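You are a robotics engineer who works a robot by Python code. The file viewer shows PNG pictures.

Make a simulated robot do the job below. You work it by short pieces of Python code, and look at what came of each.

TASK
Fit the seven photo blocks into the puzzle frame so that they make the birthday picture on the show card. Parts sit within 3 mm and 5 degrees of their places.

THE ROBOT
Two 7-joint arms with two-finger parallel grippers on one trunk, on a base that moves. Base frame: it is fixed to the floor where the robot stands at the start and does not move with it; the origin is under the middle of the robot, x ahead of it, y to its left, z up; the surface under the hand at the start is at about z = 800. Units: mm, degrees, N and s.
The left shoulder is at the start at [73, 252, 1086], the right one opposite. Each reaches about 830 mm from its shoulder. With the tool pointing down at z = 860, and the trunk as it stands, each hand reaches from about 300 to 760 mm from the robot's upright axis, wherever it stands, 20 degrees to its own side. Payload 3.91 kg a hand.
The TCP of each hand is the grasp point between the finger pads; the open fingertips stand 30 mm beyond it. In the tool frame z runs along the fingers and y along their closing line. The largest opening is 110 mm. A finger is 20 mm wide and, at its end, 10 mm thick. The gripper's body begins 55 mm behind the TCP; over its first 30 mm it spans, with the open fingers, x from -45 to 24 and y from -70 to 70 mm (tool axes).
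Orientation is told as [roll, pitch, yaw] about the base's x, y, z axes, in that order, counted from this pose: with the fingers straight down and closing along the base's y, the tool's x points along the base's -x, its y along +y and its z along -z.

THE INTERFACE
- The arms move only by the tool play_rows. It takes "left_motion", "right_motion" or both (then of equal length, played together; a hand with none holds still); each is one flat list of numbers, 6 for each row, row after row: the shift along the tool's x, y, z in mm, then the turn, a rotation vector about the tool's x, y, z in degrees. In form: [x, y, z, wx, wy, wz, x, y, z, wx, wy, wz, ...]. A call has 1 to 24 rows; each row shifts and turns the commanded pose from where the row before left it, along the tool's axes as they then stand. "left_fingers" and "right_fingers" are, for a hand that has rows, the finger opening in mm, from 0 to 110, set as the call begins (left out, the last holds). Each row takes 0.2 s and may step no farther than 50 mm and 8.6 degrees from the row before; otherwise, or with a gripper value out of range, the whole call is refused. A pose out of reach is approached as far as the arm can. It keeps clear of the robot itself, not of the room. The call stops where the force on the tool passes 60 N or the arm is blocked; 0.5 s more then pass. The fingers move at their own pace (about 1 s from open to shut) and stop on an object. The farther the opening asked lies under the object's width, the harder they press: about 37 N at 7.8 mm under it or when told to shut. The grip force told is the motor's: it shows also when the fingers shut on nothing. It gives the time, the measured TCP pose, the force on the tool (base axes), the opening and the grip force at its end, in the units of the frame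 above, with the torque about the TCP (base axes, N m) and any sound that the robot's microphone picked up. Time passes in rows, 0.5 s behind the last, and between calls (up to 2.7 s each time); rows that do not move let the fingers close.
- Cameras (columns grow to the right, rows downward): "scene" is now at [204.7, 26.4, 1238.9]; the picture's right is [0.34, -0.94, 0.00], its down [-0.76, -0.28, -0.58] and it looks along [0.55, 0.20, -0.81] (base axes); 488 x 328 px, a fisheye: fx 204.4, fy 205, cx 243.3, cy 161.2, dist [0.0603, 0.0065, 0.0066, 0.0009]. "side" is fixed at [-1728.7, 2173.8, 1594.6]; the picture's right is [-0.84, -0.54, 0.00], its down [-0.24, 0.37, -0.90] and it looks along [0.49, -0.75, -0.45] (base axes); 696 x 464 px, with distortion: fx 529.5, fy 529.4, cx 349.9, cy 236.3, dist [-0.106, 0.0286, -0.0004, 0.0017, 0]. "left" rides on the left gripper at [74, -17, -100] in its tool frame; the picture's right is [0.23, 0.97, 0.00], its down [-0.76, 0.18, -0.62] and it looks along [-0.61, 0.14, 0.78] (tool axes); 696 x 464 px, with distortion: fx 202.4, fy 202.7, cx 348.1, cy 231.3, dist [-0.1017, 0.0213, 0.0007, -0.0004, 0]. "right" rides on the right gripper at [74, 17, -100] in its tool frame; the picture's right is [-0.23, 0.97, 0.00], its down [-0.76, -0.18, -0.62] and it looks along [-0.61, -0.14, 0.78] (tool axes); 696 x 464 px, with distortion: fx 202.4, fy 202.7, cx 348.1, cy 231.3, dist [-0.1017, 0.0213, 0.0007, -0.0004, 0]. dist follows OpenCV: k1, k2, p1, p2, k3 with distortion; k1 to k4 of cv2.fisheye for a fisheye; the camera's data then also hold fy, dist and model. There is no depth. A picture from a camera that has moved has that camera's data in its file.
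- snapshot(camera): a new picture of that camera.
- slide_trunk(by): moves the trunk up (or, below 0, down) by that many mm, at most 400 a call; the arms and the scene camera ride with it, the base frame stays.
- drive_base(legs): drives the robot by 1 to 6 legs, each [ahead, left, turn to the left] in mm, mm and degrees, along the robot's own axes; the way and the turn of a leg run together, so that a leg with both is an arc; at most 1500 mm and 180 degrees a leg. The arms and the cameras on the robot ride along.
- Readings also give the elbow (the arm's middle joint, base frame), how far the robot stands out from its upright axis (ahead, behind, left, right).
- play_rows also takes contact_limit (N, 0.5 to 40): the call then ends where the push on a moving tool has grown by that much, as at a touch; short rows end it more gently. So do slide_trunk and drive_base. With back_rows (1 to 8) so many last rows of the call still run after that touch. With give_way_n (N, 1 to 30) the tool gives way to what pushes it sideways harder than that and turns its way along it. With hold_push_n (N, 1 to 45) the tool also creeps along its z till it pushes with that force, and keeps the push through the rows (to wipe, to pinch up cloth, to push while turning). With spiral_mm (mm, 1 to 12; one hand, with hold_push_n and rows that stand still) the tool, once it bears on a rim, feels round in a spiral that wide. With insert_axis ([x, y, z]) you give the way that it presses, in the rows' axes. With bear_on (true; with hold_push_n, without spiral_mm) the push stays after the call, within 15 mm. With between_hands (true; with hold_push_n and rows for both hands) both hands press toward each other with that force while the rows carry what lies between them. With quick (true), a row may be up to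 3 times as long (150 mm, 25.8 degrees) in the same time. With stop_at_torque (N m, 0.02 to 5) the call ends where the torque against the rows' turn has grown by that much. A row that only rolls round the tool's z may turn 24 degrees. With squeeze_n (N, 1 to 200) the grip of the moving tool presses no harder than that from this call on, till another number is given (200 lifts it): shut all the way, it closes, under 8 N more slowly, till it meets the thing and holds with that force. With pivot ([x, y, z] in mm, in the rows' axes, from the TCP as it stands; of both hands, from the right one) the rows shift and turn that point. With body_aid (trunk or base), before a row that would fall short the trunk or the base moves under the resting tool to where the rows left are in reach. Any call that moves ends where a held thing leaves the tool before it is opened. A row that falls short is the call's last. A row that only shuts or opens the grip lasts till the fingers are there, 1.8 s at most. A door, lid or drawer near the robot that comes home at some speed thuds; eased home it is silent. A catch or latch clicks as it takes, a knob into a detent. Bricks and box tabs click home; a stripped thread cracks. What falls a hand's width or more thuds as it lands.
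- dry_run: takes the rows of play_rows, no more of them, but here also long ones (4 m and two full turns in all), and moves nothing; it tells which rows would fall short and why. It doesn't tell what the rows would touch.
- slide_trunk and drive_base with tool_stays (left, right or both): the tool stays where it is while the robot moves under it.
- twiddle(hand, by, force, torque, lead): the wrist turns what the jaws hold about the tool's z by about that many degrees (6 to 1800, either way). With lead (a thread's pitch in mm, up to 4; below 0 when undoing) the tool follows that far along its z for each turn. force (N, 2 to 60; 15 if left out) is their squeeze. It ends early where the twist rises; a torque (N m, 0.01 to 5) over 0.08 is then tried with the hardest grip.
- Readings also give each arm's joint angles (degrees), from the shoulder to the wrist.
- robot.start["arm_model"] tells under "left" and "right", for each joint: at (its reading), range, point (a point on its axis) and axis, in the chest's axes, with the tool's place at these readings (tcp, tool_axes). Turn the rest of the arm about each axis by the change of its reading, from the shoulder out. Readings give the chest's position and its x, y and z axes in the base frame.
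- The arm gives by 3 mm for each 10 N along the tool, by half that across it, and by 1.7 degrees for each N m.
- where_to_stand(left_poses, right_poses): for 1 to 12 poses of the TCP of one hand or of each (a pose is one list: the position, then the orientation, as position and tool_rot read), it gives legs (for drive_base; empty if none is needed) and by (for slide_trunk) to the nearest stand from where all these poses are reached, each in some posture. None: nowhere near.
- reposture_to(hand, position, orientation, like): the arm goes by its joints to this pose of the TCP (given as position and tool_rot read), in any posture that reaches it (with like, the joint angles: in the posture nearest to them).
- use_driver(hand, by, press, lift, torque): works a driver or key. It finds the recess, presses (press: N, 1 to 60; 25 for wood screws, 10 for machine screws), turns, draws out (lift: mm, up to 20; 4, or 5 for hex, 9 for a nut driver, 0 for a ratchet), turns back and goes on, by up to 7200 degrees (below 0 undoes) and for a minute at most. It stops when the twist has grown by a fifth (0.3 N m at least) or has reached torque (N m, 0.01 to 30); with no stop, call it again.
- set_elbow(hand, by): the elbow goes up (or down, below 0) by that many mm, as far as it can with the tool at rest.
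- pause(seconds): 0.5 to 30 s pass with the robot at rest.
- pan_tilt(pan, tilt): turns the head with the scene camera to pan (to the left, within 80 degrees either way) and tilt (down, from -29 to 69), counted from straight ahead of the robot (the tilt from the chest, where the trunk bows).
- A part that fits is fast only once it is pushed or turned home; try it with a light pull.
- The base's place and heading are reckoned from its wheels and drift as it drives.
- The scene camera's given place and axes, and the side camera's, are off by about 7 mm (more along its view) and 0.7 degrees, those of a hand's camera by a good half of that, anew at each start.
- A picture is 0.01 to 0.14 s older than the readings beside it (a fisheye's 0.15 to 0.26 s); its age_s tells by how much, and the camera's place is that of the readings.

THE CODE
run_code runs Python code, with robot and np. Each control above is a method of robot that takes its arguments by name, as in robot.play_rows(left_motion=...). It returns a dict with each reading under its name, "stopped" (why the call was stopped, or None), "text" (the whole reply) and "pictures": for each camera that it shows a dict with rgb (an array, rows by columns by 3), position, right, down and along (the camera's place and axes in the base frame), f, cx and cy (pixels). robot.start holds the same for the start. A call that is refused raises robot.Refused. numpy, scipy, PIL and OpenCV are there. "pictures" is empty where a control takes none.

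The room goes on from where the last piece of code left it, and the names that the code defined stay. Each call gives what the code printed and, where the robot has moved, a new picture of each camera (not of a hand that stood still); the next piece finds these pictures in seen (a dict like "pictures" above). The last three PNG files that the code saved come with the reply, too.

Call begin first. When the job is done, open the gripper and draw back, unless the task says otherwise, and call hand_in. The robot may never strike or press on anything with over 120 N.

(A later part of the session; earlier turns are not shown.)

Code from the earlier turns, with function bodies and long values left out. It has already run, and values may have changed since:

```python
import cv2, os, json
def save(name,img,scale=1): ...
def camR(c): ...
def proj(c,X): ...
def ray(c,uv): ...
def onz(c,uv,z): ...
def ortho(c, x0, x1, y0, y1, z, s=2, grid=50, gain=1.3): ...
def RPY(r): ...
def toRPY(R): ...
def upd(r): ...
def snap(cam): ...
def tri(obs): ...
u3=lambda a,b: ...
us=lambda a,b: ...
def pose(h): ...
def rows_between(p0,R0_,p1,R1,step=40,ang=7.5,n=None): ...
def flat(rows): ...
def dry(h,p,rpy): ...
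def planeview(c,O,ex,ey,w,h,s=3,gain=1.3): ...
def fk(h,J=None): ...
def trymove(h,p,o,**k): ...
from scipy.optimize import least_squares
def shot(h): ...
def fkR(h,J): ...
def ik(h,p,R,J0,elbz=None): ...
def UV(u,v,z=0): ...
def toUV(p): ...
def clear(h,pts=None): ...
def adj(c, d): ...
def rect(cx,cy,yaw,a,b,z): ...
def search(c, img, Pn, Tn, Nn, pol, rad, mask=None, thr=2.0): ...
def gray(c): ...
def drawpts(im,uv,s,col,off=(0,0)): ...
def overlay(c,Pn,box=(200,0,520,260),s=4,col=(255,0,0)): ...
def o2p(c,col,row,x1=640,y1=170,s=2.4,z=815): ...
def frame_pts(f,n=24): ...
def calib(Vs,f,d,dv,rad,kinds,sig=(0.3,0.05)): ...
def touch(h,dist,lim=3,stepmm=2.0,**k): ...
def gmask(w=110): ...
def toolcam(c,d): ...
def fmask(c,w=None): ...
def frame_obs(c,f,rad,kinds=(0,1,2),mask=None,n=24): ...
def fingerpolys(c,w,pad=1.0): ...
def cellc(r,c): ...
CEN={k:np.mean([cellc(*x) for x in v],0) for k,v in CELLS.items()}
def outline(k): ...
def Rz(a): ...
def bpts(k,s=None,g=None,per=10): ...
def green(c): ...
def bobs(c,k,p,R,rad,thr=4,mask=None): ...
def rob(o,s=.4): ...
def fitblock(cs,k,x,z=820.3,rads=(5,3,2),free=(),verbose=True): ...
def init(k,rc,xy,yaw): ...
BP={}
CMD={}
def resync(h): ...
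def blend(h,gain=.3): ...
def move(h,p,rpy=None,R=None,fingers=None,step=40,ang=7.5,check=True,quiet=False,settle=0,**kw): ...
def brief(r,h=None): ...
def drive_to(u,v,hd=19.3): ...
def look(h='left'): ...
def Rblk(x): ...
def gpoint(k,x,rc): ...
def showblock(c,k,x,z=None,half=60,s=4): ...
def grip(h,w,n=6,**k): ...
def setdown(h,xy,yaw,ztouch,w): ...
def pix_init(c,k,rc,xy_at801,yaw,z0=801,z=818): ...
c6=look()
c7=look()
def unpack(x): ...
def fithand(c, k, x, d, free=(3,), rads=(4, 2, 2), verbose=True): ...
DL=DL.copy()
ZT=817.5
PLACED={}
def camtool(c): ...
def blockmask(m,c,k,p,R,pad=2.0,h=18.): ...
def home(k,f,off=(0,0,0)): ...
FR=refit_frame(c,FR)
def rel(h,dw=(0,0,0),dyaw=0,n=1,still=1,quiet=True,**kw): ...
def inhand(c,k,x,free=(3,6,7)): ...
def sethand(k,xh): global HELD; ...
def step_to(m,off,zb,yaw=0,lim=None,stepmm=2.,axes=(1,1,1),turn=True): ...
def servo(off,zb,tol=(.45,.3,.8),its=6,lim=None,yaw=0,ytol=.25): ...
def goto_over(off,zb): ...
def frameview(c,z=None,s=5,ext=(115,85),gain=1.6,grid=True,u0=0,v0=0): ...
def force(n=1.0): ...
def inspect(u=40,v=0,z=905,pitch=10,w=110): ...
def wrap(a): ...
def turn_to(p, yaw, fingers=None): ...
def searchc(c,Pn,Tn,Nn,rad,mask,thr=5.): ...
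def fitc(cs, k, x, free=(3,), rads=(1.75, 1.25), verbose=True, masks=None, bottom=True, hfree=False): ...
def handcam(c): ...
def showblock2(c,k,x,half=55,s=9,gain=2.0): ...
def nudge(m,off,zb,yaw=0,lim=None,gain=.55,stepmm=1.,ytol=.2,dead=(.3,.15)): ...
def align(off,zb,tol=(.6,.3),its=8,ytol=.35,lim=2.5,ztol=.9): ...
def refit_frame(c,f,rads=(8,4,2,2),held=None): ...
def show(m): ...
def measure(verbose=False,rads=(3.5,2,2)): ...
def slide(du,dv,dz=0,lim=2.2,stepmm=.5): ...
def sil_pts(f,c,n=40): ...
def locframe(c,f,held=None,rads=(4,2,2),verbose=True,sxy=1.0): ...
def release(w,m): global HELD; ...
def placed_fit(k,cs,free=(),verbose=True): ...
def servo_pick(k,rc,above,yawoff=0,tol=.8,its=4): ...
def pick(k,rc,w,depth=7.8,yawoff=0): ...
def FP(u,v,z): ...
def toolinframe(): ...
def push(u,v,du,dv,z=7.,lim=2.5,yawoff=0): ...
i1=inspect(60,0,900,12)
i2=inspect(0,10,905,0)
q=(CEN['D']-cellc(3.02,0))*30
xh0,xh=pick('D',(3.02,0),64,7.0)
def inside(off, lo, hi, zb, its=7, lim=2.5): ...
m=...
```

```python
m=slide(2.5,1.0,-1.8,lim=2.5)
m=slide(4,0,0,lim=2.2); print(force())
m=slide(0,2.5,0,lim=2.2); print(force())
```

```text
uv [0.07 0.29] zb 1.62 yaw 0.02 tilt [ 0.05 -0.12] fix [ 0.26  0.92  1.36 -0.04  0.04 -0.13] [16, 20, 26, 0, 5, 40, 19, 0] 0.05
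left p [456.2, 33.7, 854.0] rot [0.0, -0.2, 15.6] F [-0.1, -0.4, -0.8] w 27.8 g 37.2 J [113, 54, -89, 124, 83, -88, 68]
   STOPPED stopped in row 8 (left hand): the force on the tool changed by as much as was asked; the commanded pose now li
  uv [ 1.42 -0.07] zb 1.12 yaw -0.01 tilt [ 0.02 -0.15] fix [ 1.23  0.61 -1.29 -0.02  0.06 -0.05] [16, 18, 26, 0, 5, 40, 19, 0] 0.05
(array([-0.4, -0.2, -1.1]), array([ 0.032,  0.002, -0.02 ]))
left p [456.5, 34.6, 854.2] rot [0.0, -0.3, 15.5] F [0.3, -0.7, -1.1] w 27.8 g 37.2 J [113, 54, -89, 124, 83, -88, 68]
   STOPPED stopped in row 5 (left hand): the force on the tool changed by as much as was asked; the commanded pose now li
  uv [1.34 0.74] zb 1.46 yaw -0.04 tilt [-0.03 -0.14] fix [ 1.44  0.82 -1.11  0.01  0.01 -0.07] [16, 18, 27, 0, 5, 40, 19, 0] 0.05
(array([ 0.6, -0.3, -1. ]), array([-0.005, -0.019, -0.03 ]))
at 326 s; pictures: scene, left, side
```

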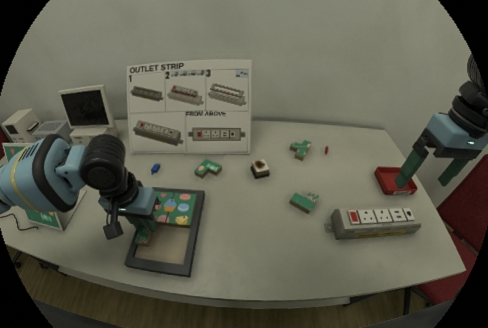

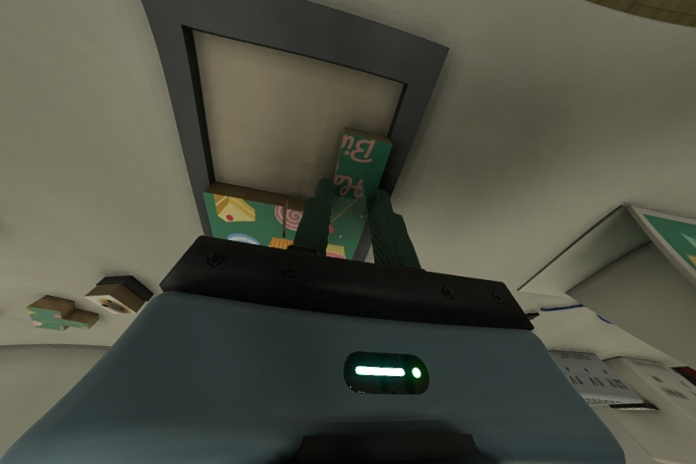

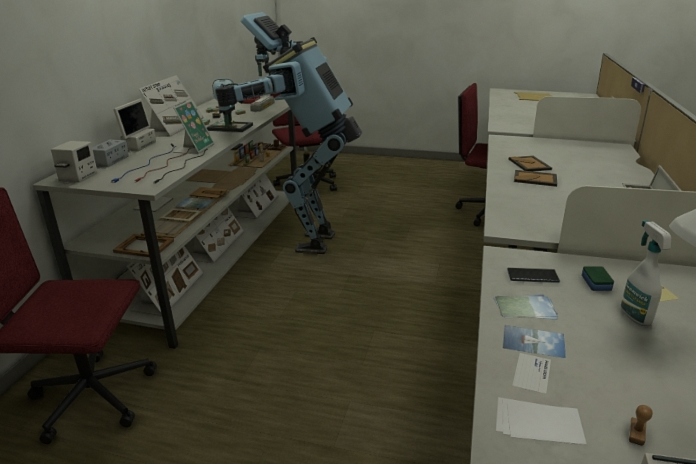

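```python
release(42,m)
i1=inspect(50,0,905,12); i2=inspect(-10,10,905,0)
placed_fit('D',[i1,i2],(3,))
for k in 'ABCD': PLACED[k]=placed_fit(k,[i1,i2])
save('a.png',frameview(i2,s=4.5))
BP['E']=fitblock([c7],'E',init('E',(6,2),(635.7,-326.5),-22),ZT,(5,3,2))
BP['F']=fitblock([c6],'F',init('F',(6,4),(723.3,-0.3),168.8),ZT,(5,3,2))
g=gpoint('E',BP['E'],(4.88,.5)); print(g)
print(dry('left',[g[0],g[1],900],[0,0,BP['E'][2]])['text']); print(dry('left',[g[0],g[1],838],[0,0,BP['E'][2]])['text'])
```

```text
left p [456.5, 34.6, 854.2] rot [0.0, -0.3, 15.6] F [0.9, 0.5, -0.8] w 42.3 g 0.1 J [113, 54, -89, 124, 83, -88, 68]
frame fix [-0.8   1.21 -0.76  0.01  0.01 -0.07] n 163 sides [40, 3, 24, 40, 3, 34, 19, 0] med 0.05 [-0.04, -0.0, -0.04, 0.04, -0.1, 0.03, -0.06, None]
frame fix [-0.5  -0.05 -0.17 -0.02 -0.02 -0.04] n 165 sides [39, 39, 23, 0, 5, 40, 19, 0] med 0.06 [0.05, -0.06, -0.0, None, -0.01, 0.06, 0.03, None]
  placed D uv [1.42 1.12] top-floor 17.44 yaw -0.06
  placed A uv [0.99 0.88] top-floor 17.7 yaw -0.17
  placed B uv [ 0.91 -0.95] top-floor 17.7 yaw 0.15
  placed C uv [ 0.87 -1.24] top-floor 17.7 yaw 0.85
  placed D uv [1.3  1.03] top-floor 17.7 yaw -0.07
E [ 667.16 -311.62  -19.76  817.5    30.      0.08    0.      0.  ] n 60 med 0.31
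F [694.89 -19.01 168.55 817.5   30.     0.08   0.     0.  ] n 77 med 0.3
[ 662.83159991 -304.7502736   817.5       ]
left hand would fall short: row 10 (row 10: the arm would meet the robot's body; short by 19.0 mm and 2.0 degrees; no clear posture reaches the last pose from here; it does with the base 100.0 mm ahead and 0.0 to the left; it does with the tool turned by [-5.0, -14.0, 0.0] degrees about the base axes; with body_aid the robot looks for a place from which the rows are in reach)
left hand would fall short: row 10 (row 10: the arm would meet the robot's body; short by 16.0 mm and 1.0 degrees; no clear posture reaches the last pose from here; it does with the base 100.0 mm ahead and 0.0 to the left; it does with the tool turned by [-5.0, -14.0, 0.0] degrees about the base axes; with body_aid the robot looks for a place from which the rows are in reach)
at 330 s; pictures: scene, left, side, a.png
```

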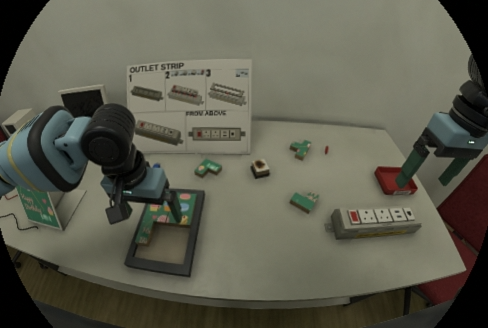

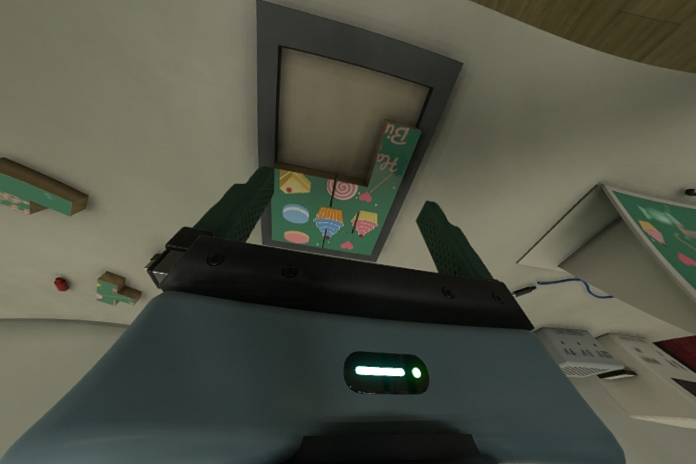

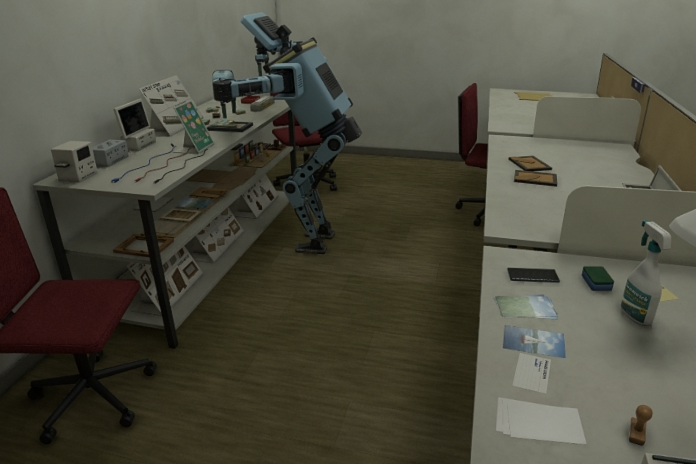

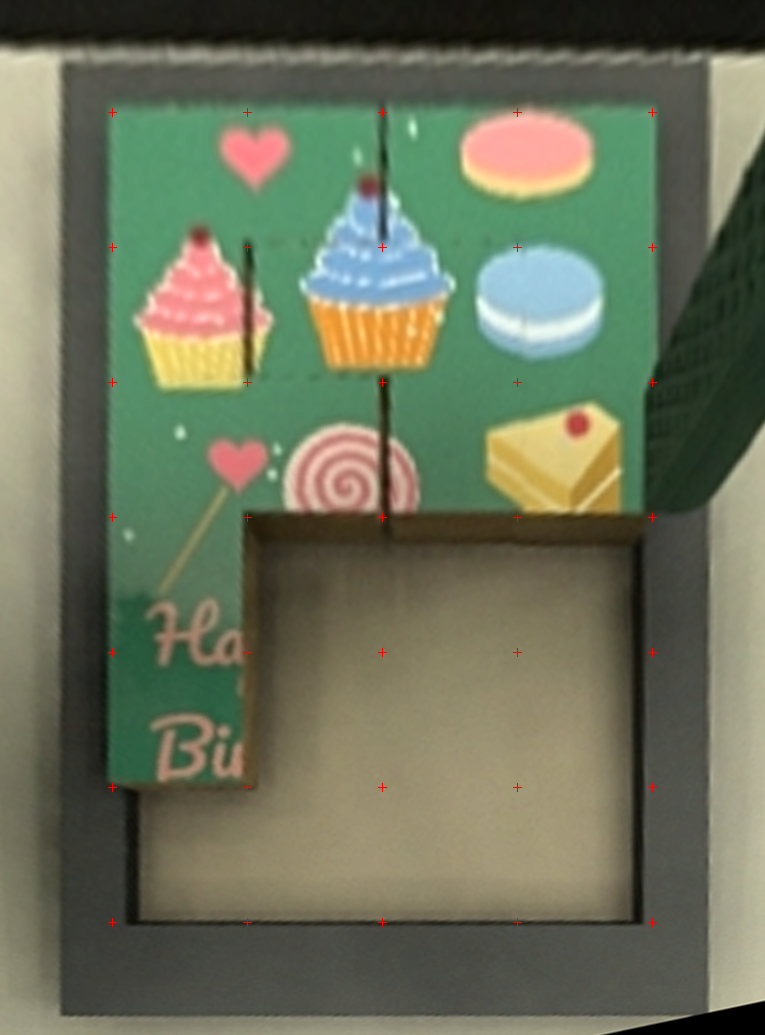

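```python
p=CMD['left'][0]; move('left',[600,-10,915],[0,0,5],quiet=True)
xh0,xh=pick('F',(4.08,3),56,10,yawoff=180)
turn_to([620,-120,900],-90); turn_to([600,-160,895],-164.7)
setdown('left',(600,-160),-164.7,800.3+17.7-xh[3],50)
turn_to([560,-120,920],15.3,110)
c=look(); q=(CEN['F']-cellc(4.08,3))*30
BP['F']=fitblock([c],'F',np.r_[np.array([600,-160])+Rz(15.3)[:2,:2]@q,15.3],ZT,(6,3,2))
save('b.png',showblock(c,'F',BP['F']))
```

```text
left p [678.8, -5.9, 899.4] rot [0.1, 0.2, -11.3] F [0.2, 0.3, 0.5] w 55.9 g 0.0 J [119, 18, -87, 67, 88, -92, 19]
  card [195, 195, 397]
F [696.63 -19.01 168.42 817.5   30.     0.08   0.     0.  ] n 59 med 0.13
  F [696.25 -19.15 168.51 817.96] err [  1.44   1.64 -32.68] -0.21 tilt [0.15 0.16]
  F [694.76 -19.09 168.43 818.5 ] err [-0.76 -0.98  0.18] -0.21 tilt [-0.28 -0.  ]
  F [696.46 -18.88 168.46 817.31] err [-0.8  -0.97  0.3 ] 0.22 tilt [-0.2  -0.05]
  F [695.36 -18.62 168.32 817.41] err [ 0.87  0.74 -0.11] 0.25 tilt [0.29 0.12]
  F [695.22 -19.09 168.4  817.74] err [ 0.06 -0.16  0.21] -0.28 tilt [-0.19 -0.07]
before closing [ 17.62 -10.17 179.72 -19.84]
left p [679.1, -4.6, 839.9] rot [-0.2, 0.0, -11.2] F [-0.1, -0.3, -0.5] w 28.1 g 36.9 J [113, 17, -88, 65, 84, -87, 18]
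F [ 18.2  -10.13 179.87 -21.48  30.     0.08   0.     0.  ] n 34 med 0.06
 fitc F [ 17.83 -10.19 180.01 -20.98  30.     0.08   0.     0.    17.7 ] n 48 med 0.09
 fitc F [ 17.68 -10.1  179.85 -20.69  30.     0.08   0.48  -0.49  17.7 ] n 48 med 0.08
left p [619.0, -123.3, 897.7] rot [0.1, -0.1, -89.8] F [-0.9, 1.0, -0.7] w 28.1 g 36.6 J [119, 14, -87, 85, 88, -92, -37]
left p [601.0, -159.8, 896.8] rot [-0.1, 0.3, -164.7] F [0.3, -0.2, -0.8] w 28.1 g 37.1 J [119, 11, -88, 89, 88, -92, -105]
left p [600.0, -159.4, 838.0] rot [0.2, 0.0, -165.2] F [0.1, 0.4, 0.4] w 28.1 g 37.1 J [114, 11, -91, 88, 83, -87, -106]
   STOPPED stopped in row 11 (left hand): the force on the tool changed by as much as was asked; the commanded pose now l
left p [600.0, -159.5, 838.0] rot [0.2, 0.0, -164.6] F [0.0, 1.0, -0.2] w 50.2 g 0.0 J [114, 11, -91, 88, 83, -87, -106]
left p [559.3, -122.0, 921.8] rot [0.2, 0.2, 15.5] F [0.1, 0.6, -0.3] w 109.5 g 0.1 J [118, 20, -83, 101, 89, -96, 78]
F [ 579.55 -155.52   14.9   817.5    30.      0.08    0.      0.  ] n 77 med 0.21
at 359 s; pictures: scene, left, side, a.png, b.png
```

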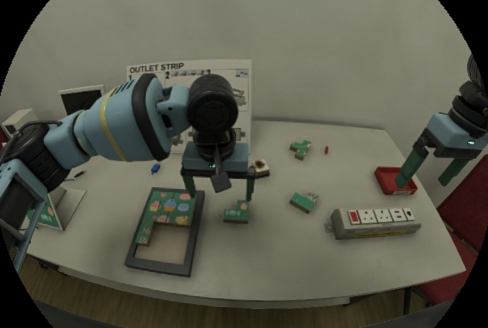

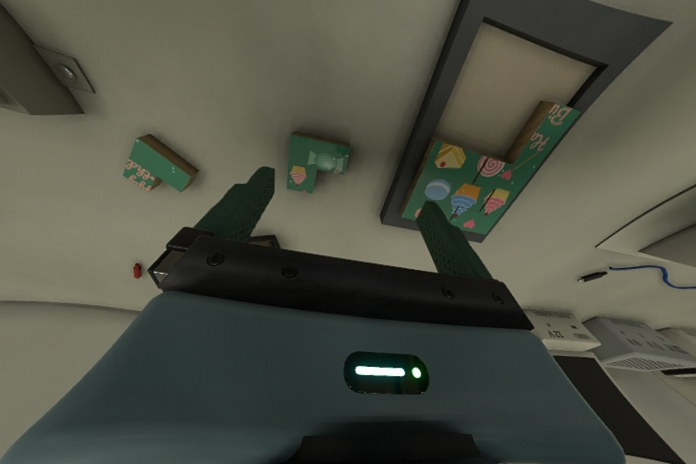

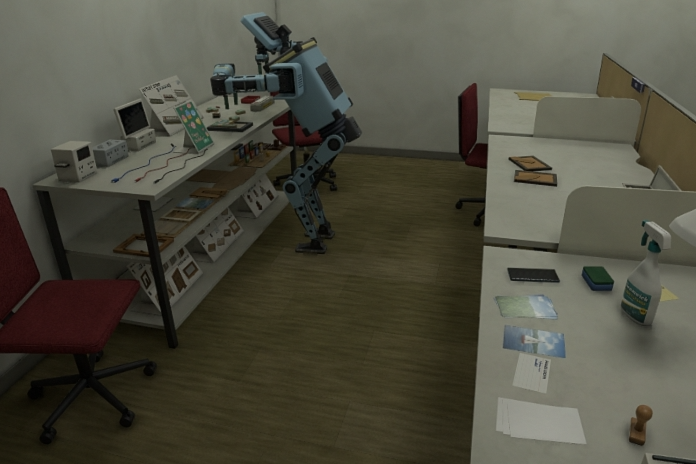

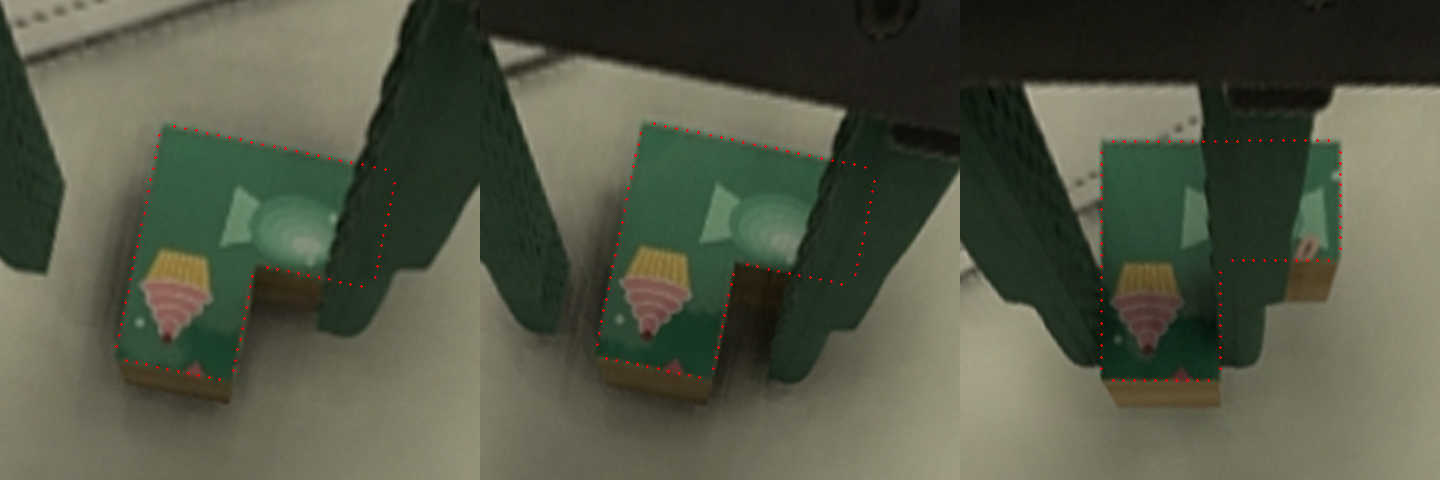

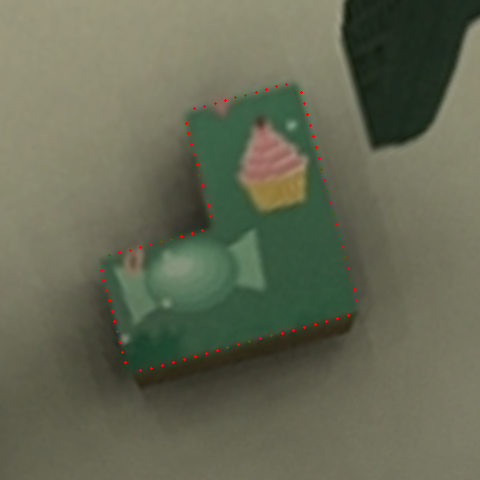

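```python
BP['E']=fitblock([c,c7],'E',BP['E'],ZT,(4,2,2))
move('left',[420,90,980],[0,0,15.3]); print(clear('left'))
resync('right')
VR=[]
for p,o in[([640,-330,960],[0,0,15]),([650,-260,900],[0,5,15]),([640,-280,900],[0,0,-40]),([660,-300,880],[0,0,-20])]:
    move('right',p,o,fingers=110,settle=1); VR.append(shot('right'))
save('a.png',np.hstack([ortho(VR[1],520,740,-380,-100,ZT,2.5,20),ortho(VR[2],520,740,-380,-100,ZT,2.5,20)]))
save('b.png',np.hstack([showblock(VR[i],'E',BP['E']) for i in(0,1,3)]))
```

```text
E [ 667.09 -311.52  -19.71  817.5    30.      0.08    0.      0.  ] n 93 med 0.25
left p [420.3, 86.6, 979.1] rot [0.0, 0.0, 15.3] F [-0.5, -0.5, 0.4] w 109.5 g 0.1 J [123, 64, -76, 126, 100, -102, 60]
[256, 214, 212]
right p [639.1, -328.1, 961.0] rot [0.1, 0.0, 15.0] F [-0.3, -1.3, 0.8] w 110.0 g 0.1 J [132, 41, -94, 108, -81, 91, -110]
right p [649.8, -258.6, 899.2] rot [0.2, 4.9, 15.1] F [0.0, -0.3, 0.2] w 110.0 g 0.0 J [124, 28, -96, 94, -82, 88, -112]
right p [641.3, -280.6, 900.1] rot [-0.2, 0.0, -40.0] F [0.7, 0.8, 0.9] w 110.0 g 0.0 J [128, 33, -99, 103, -85, 84, -53]
right p [660.1, -300.0, 880.1] rot [-0.2, -0.1, -19.7] F [0.1, -0.3, 0.6] w 110.0 g 0.1 J [126, 35, -100, 101, -87, 82, -77]
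at 366 s; pictures: scene, right, left, side, a.png, b.png
```

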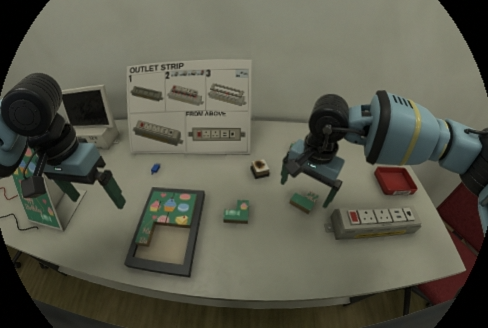

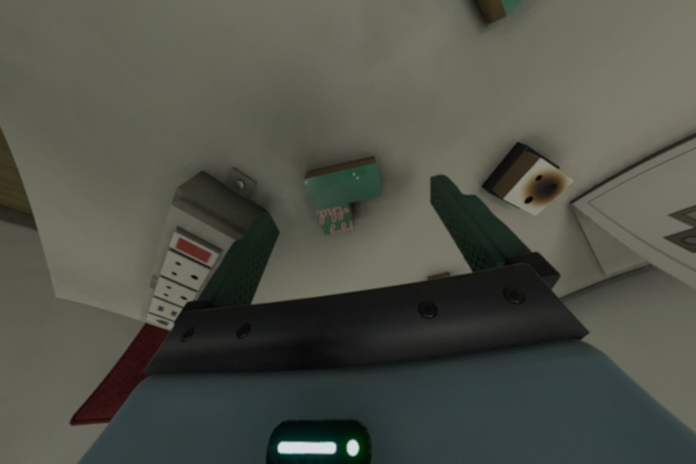

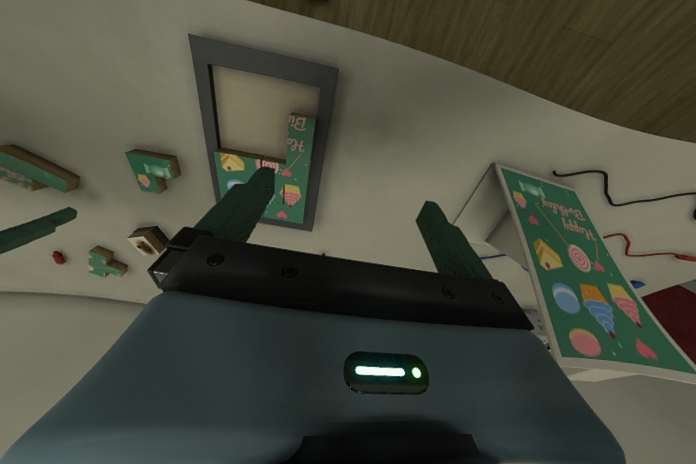

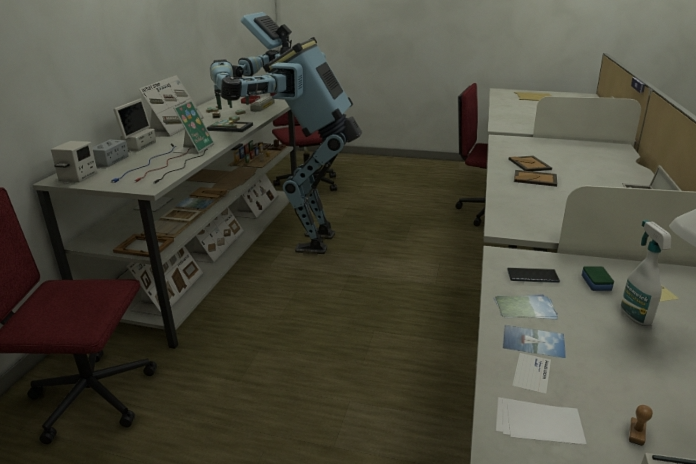

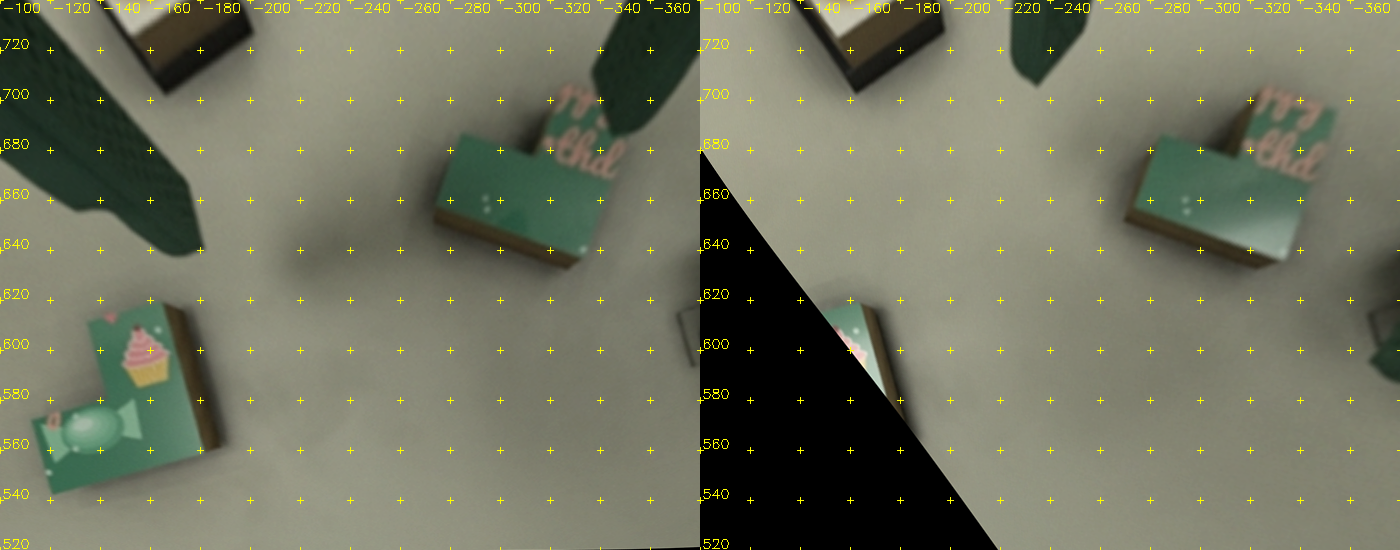

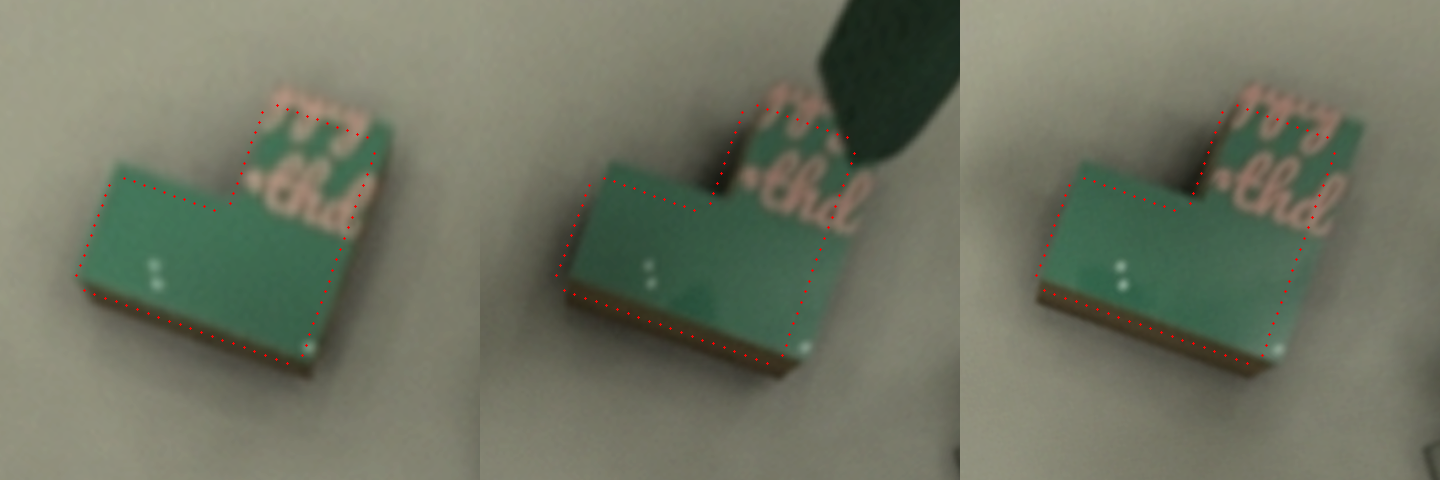

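```python
MTR=np.array([73.7,16.85,-100.4]); MRR=np.mean([camR(c)@c['tR'] for c in VR],0); U_,_,W_=np.linalg.svd(MRR); MRR=U_@W_
DR=np.zeros(6)
_toolcam=toolcam
def toolcam(c,d):
    if c.get('hand')=='right':
        o=dict(c);o['position']=MTR.copy();o['right'],o['down'],o['along']=MRR;return adj(o,DR)
    return _toolcam(c,d)
def fmask(c,w=None):
    if c.get('hand')=='right':
        m=np.ones((464,696),np.uint8); cv2.fillPoly(m,[np.array([(50,463),(140,368),(180,297),(350,272),(540,248),(562,268),(595,335),(695,410),(695,463)])],0)
    else: m=gmask()
    tc=toolcam(c,DL)
    for Xf in fingerpolys(c,c['w'] if w is None else w): cv2.fillPoly(m,[cv2.convexHull(proj(tc,Xf).round().astype(np.int32))],0)
    return m
for rad in(9,5,3,2):
    obs=[(i,k,bobs(adj(c,DR),k,BP[k][[0,1,3]],Rz(BP[k][2]),rad,3)) for i,c in enumerate(VR) for k in 'EF' if not(k=='F' and i>1)]
    def res(d):
        o=[((proj(adj(VR[i],d),(bpts(k)[0]@Rz(BP[k][2]).T+BP[k][[0,1,3]])[ok])-m[ok])*nn[ok]).sum(1) for i,k,(m,nn,ok) in obs]
        return np.r_[rob(np.concatenate(o),max(.5,rad/4)),d/np.r_[[4]*3,[.5]*3]*2]
    s=least_squares(res,DR); DR=s.x; print(DR.round(2),np.median(np.abs(s.fun)).round(2))
print('finger tips',proj(toolcam(VR[0],DL),np.array([[10,55,30],[10,-55,30.]])).round())
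g=gpoint('E',BP['E'],(4.92,.5)); yaw=BP['E'][2]
move('right',[g[0],g[1],868],[0,0,yaw],fingers=80,settle=2)
c=look('right'); BP['E']=fitblock([c],'E',BP['E'],ZT,(4,2,2)); g=gpoint('E',BP['E'],(4.92,.5))
save('a.png',np.hstack([showblock(adj(VR[1],DR),'F',BP['F']),showblock(c,'E',BP['E'])]))
r=move('right',[g[0],g[1],838],[0,0,yaw],step=3,contact_limit=3)
if not r['stopped']:
    grip('right',0); move('right',[g[0],g[1],885],[0,0,yaw],step=10)
```

```text
[ 1.31 -6.63 11.08  0.4  -0.22  0.15] 0.83
[ 1.46 -6.16 11.52  0.2  -0.19  0.11] 0.69
[ 1.21 -5.79 11.9   0.04 -0.23  0.08] 0.58
[ 1.17 -5.36 12.1  -0.12 -0.2   0.05] 0.5
finger tips [[428. 177.]
 [266. 211.]]
right p [661.1, -305.3, 868.6] rot [-0.2, -0.1, -19.7] F [-0.3, -0.4, -0.1] w 79.9 g 0.0 J [125, 36, -101, 101, -88, 81, -78]
E [ 668.22 -312.55  -19.13  817.5    30.      0.08    0.      0.  ] n 59 med 0.37
right p [662.1, -304.0, 838.5] rot [-0.2, -0.1, -19.8] F [0.7, -0.3, 0.0] w 79.9 g 0.0 J [122, 35, -102, 100, -91, 79, -78]
right p [661.9, -304.2, 838.8] rot [0.4, 0.2, -19.7] F [-0.3, 0.6, 0.4] w 58.5 g 36.9 J [122, 36, -102, 100, -91, 78, -78]
right p [663.3, -306.5, 887.4] rot [0.4, 0.2, -19.7] F [0.6, 0.5, -0.7] w 58.5 g 37.2 J [126, 36, -99, 101, -87, 83, -78]
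at 373 s; pictures: scene, right, side, a.png
```

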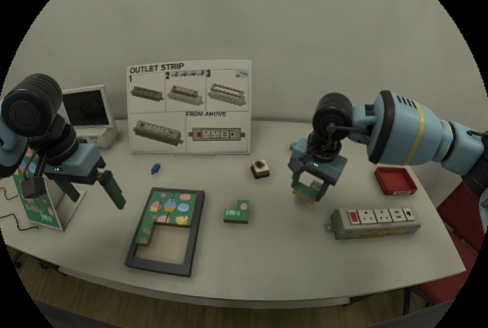

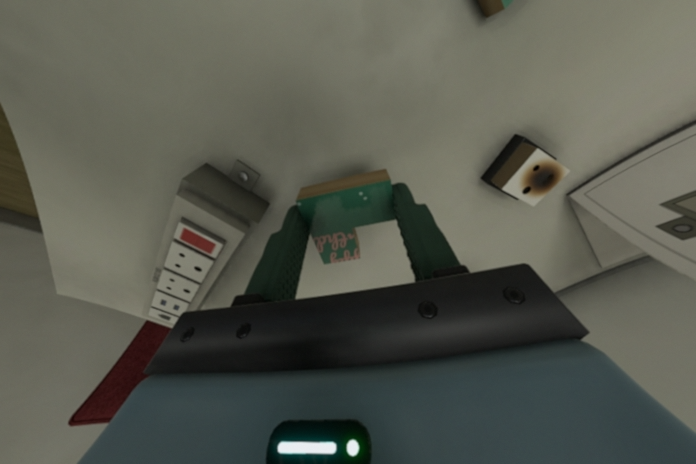

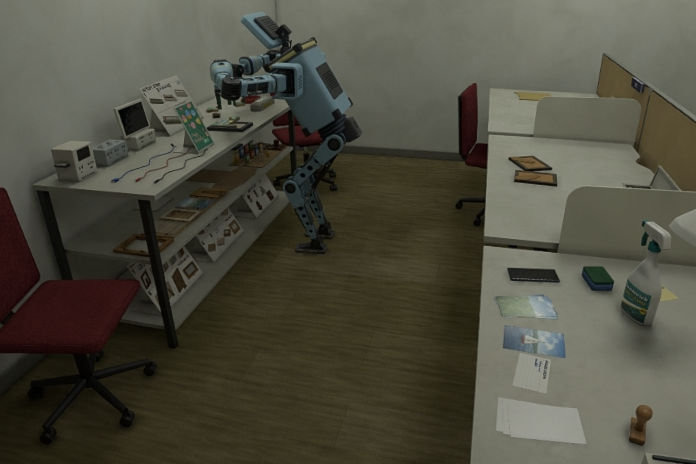

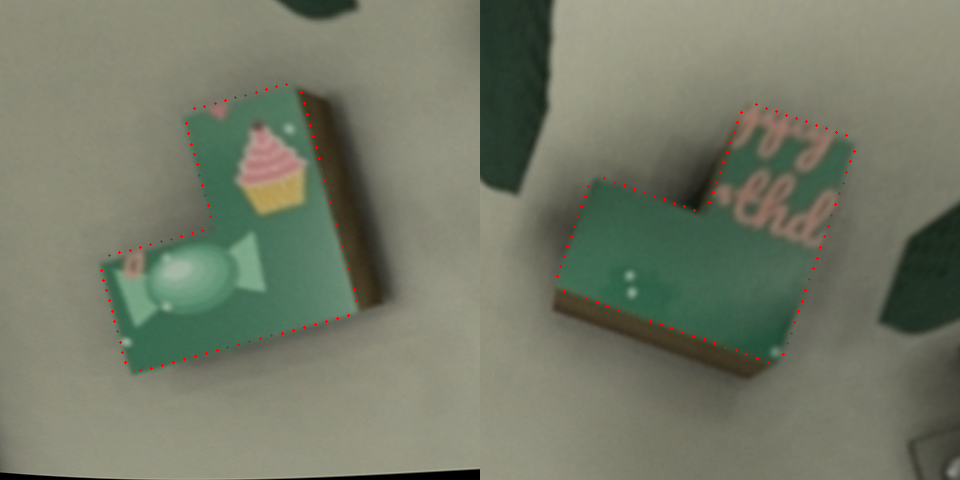

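```python
move('right',[560,-260,890],[0,0,0])
setdown('right',(478,-165),15.3,838,80)
move('right',[600,-280,930],[0,0,15.3],fingers=100)
move('right',[780,-290,930],[0,-12,15.3],settle=1)
c=look('right')
save('a.png',ortho(c,720,980,-400,-120,ZT,4,20))
for o in([0,0,15],[0,-10,15],[0,-15,15],[0,-20,15]): print(o,dry('right',[875,-270,840],o)['text'])
```

```text
right p [558.3, -257.5, 891.3] rot [0.0, 0.1, 0.0] F [0.3, 0.9, -0.8] w 58.5 g 36.8 J [126, 29, -98, 115, -87, 83, -77]
right p [477.9, -165.1, 838.0] rot [-0.1, 0.1, 15.2] F [-0.7, -0.2, 1.5] w 58.5 g 37.4 J [122, 9, -102, 108, -92, 79, -78]
   STOPPED stopped in row 10 (right hand): the force on the tool changed by as much as was asked; the commanded pose now 
right p [477.9, -165.1, 838.0] rot [-0.1, 0.1, 15.2] F [0.3, 0.0, 0.5] w 80.2 g 0.1 J [122, 9, -102, 108, -92, 79, -78]
right p [601.8, -279.4, 928.3] rot [0.2, -0.4, 15.4] F [0.4, 0.3, 0.2] w 100.3 g 0.0 J [128, 34, -95, 110, -84, 87, -101]
right p [780.8, -292.5, 926.7] rot [0.0, -11.7, 15.5] F [0.4, -0.8, -0.2] w 100.3 g 0.1 J [126, 31, -94, 81, -94, 82, -128]
[0, 0, 15] right hand would fall short: row 4 (row 4: the arm is stretched; short by 18.0 mm and 2.0 degrees; the last pose is in reach with the trunk moved by -100.0 mm; with body_aid the robot looks for a place from which the rows are in reach)
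[0, -10, 15] every row is in reach
[0, -15, 15] every row is in reach
[0, -20, 15] every row is in reach
at 384 s; pictures: scene, right, side, a.png
```

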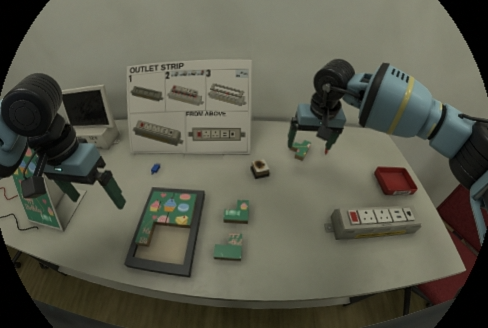

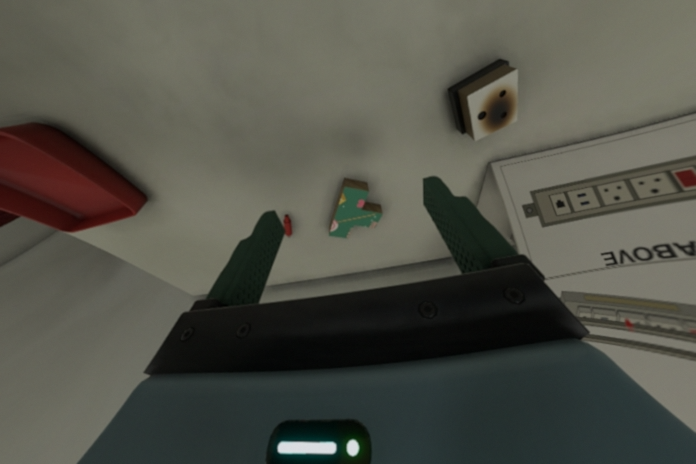

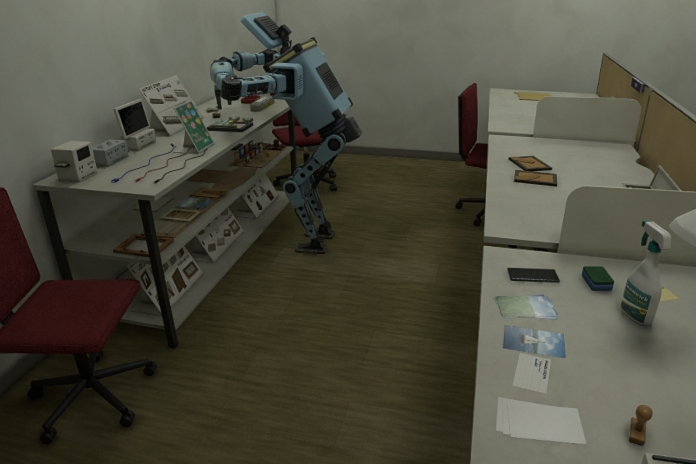

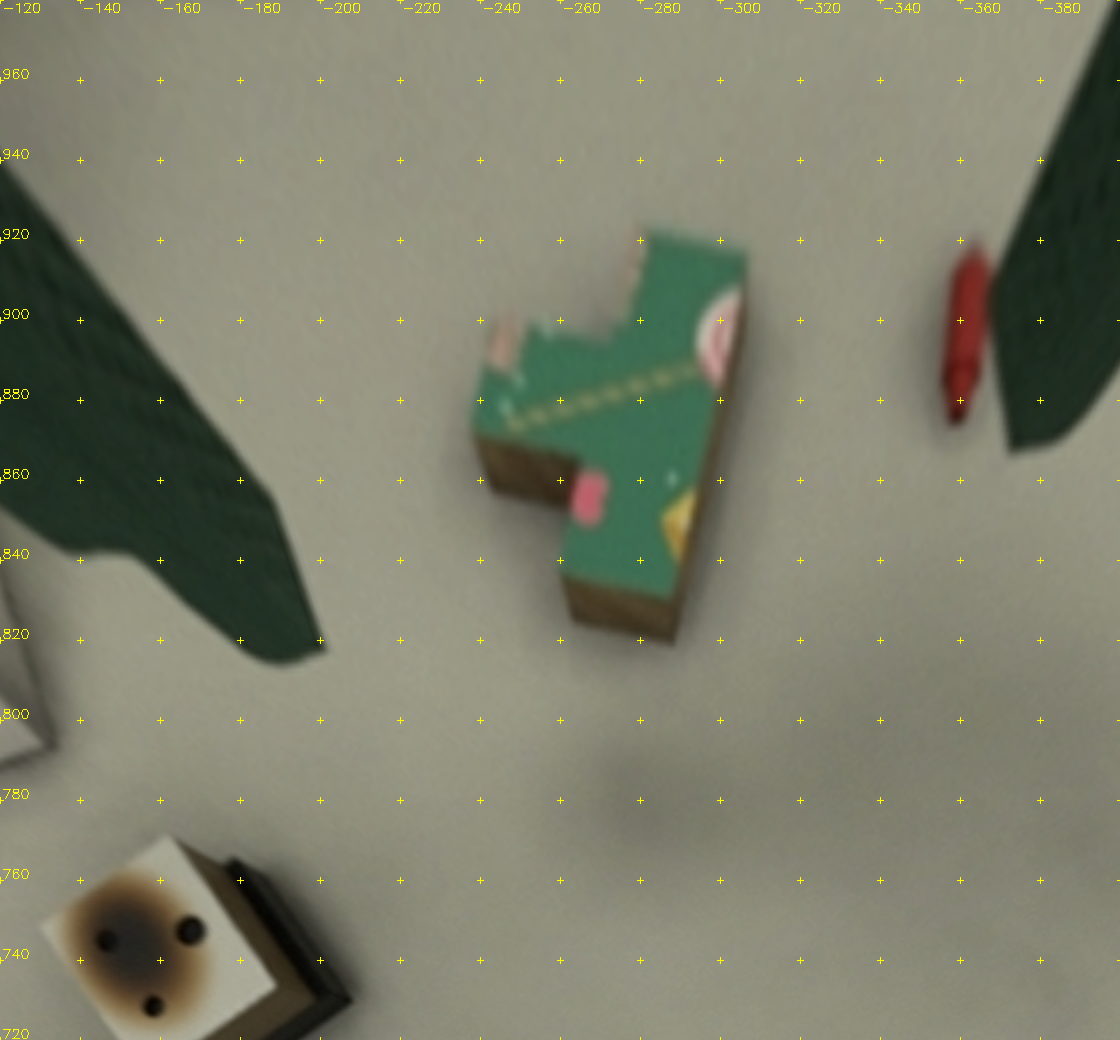

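```python
BP['G']=fitblock([c],'G',init('G',(3,1),(917,-306.5),-102),ZT,(4,2,2))
yaw=BP['G'][2]+90; RG=RPY([0,-13,yaw])
def tipto(h,tip,R,**k): return move(h,np.array(tip)-30*R[:,2],R=R,**k)
g=gpoint('G',BP['G'],(3.5,2))
tipto('right',[g[0],g[1],880],RG,fingers=82,quiet=True); tipto('right',[g[0],g[1],838],RG,step=10,settle=1)
c=look('right'); BP['G']=fitblock([c],'G',BP['G'],ZT,(5,2,2)); g=gpoint('G',BP['G'],(3.5,2))
save('a.png',showblock(c,'G',BP['G'],half=70))
r=tipto('right',[g[0],g[1],808.5],RG,step=3,contact_limit=3)
if not r['stopped']:
    grip('right',0); tipto('right',[g[0],g[1],870],RG,step=10)
print(dry('left',[535,-270,900],[0,0,-30])['text'])
```

```text
G [ 878.74 -275.64 -102.1   817.5    30.      0.08    0.      0.  ] n 65 med 0.32
right p [875.3, -266.7, 868.8] rot [0.0, -13.1, -11.8] F [0.0, 0.3, -0.6] w 82.5 g 0.1 J [119, 10, -96, 36, -97, 78, -122]
G [ 881.56 -277.31 -101.87  817.5    30.      0.08    0.      0.  ] n 61 med 0.41
right p [876.4, -264.6, 838.2] rot [0.0, -13.1, -12.3] F [-0.6, -1.0, 0.6] w 82.5 g 0.1 J [116, 8, -96, 33, -98, 76, -123]
right p [876.3, -264.6, 838.3] rot [0.0, -13.1, -12.3] F [0.8, 0.1, 0.1] w 58.1 g 36.9 J [116, 8, -96, 33, -98, 76, -123]
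right p [876.4, -266.9, 899.6] rot [0.0, -13.1, -12.3] F [0.9, -0.6, -0.6] w 58.1 g 37.4 J [122, 10, -95, 36, -96, 81, -122]
every row is in reach
at 393 s; pictures: scene, right, side, a.png
```

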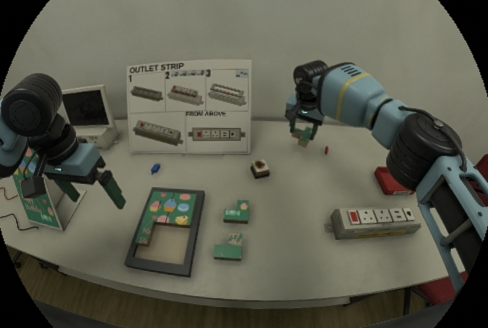

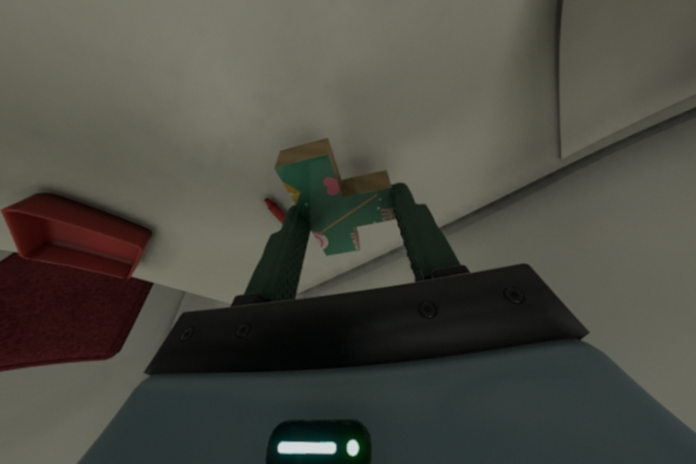

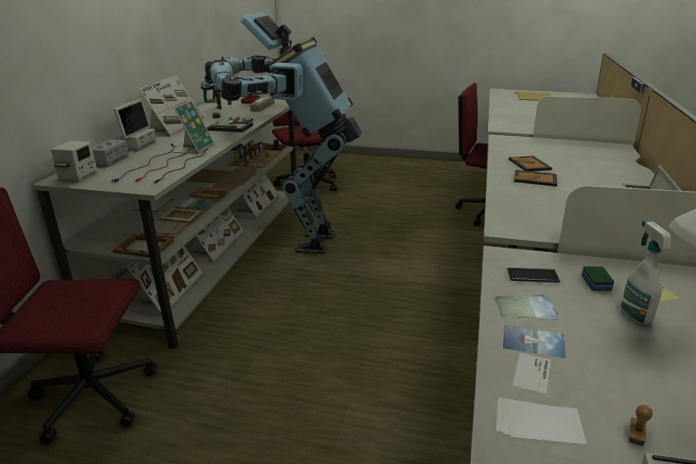

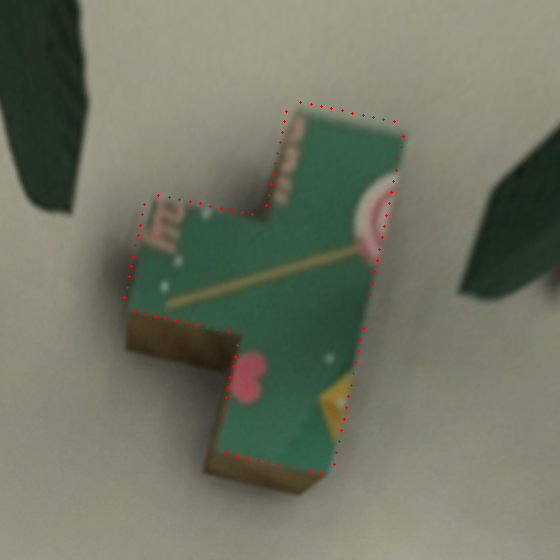

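```python
tipto('right',[700,-290,890],RPY([0,-13,10]),quiet=True)
RG2=RPY([0,-13,42]); tipto('right',[545,-280,860],RG2); tipto('right',[545,-280,816],RG2,step=15,quiet=True)
r=tipto('right',[545,-280,803],RG2,step=1,contact_limit=2.5)
grip('right',80,4); p,R=CMD['right']; move('right',p+[0,0,60],R=R,step=20,quiet=True)
move('right',[560,-400,1000],[0,0,19],quiet=True); move('right',[560,-520,1020],[0,0,19],fingers=110)
move('left',[500,-120,930],[0,0,15.3],settle=1)
c=look()
q=(CEN['E']-cellc(4.92,.5))*30
BP['E']=fitblock([c],'E',np.r_[np.array([478,-165])+Rz(15.3)[:2,:2]@q,15.3],ZT,(6,3,2))
q=(CEN['G']-cellc(3.5,2))*30
BP['G']=fitblock([c],'G',np.r_[np.array([545,-280])+Rz(-48)[:2,:2]@q,-48],ZT,(7,4,2))
save('b.png',np.hstack([showblock(c,'E',BP['E']),showblock(c,'G',BP['G'])]))
```

```text
right p [542.5, -284.8, 888.8] rot [0.0, -13.1, 41.8] F [-0.8, 0.5, -1.3] w 58.1 g 37.5 J [127, 37, -98, 131, -102, 79, -109]
right p [539.8, -286.9, 838.6] rot [0.0, -13.1, 42.3] F [0.1, -0.6, 0.9] w 58.1 g 36.9 J [121, 37, -103, 130, -111, 76, -108]
   STOPPED stopped in row 10 (right hand): the force on the tool changed by as much as was asked; the commanded pose now 
right p [539.8, -286.9, 838.6] rot [0.0, -13.1, 42.3] F [0.1, -0.5, 0.2] w 80.1 g 0.0 J [121, 37, -103, 130, -111, 76, -108]
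right p [556.7, -519.6, 1021.7] rot [-0.1, -0.2, 18.9] F [0.9, 0.4, 0.4] w 110.2 g 0.1 J [140, 77, -84, 132, -70, 105, -123]
left p [501.5, -122.0, 927.6] rot [0.2, 0.1, 15.5] F [-0.1, 0.1, 0.1] w 109.5 g 0.1 J [120, 25, -83, 114, 92, -96, 87]
E [ 485.47 -167.94   15.02  817.5    30.      0.08    0.      0.  ] n 59 med 0.11
G [ 549.13 -289.13  -47.92  817.5    30.      0.08    0.      0.  ] n 68 med 0.12
at 406 s; pictures: scene, right, left, side, b.png
```

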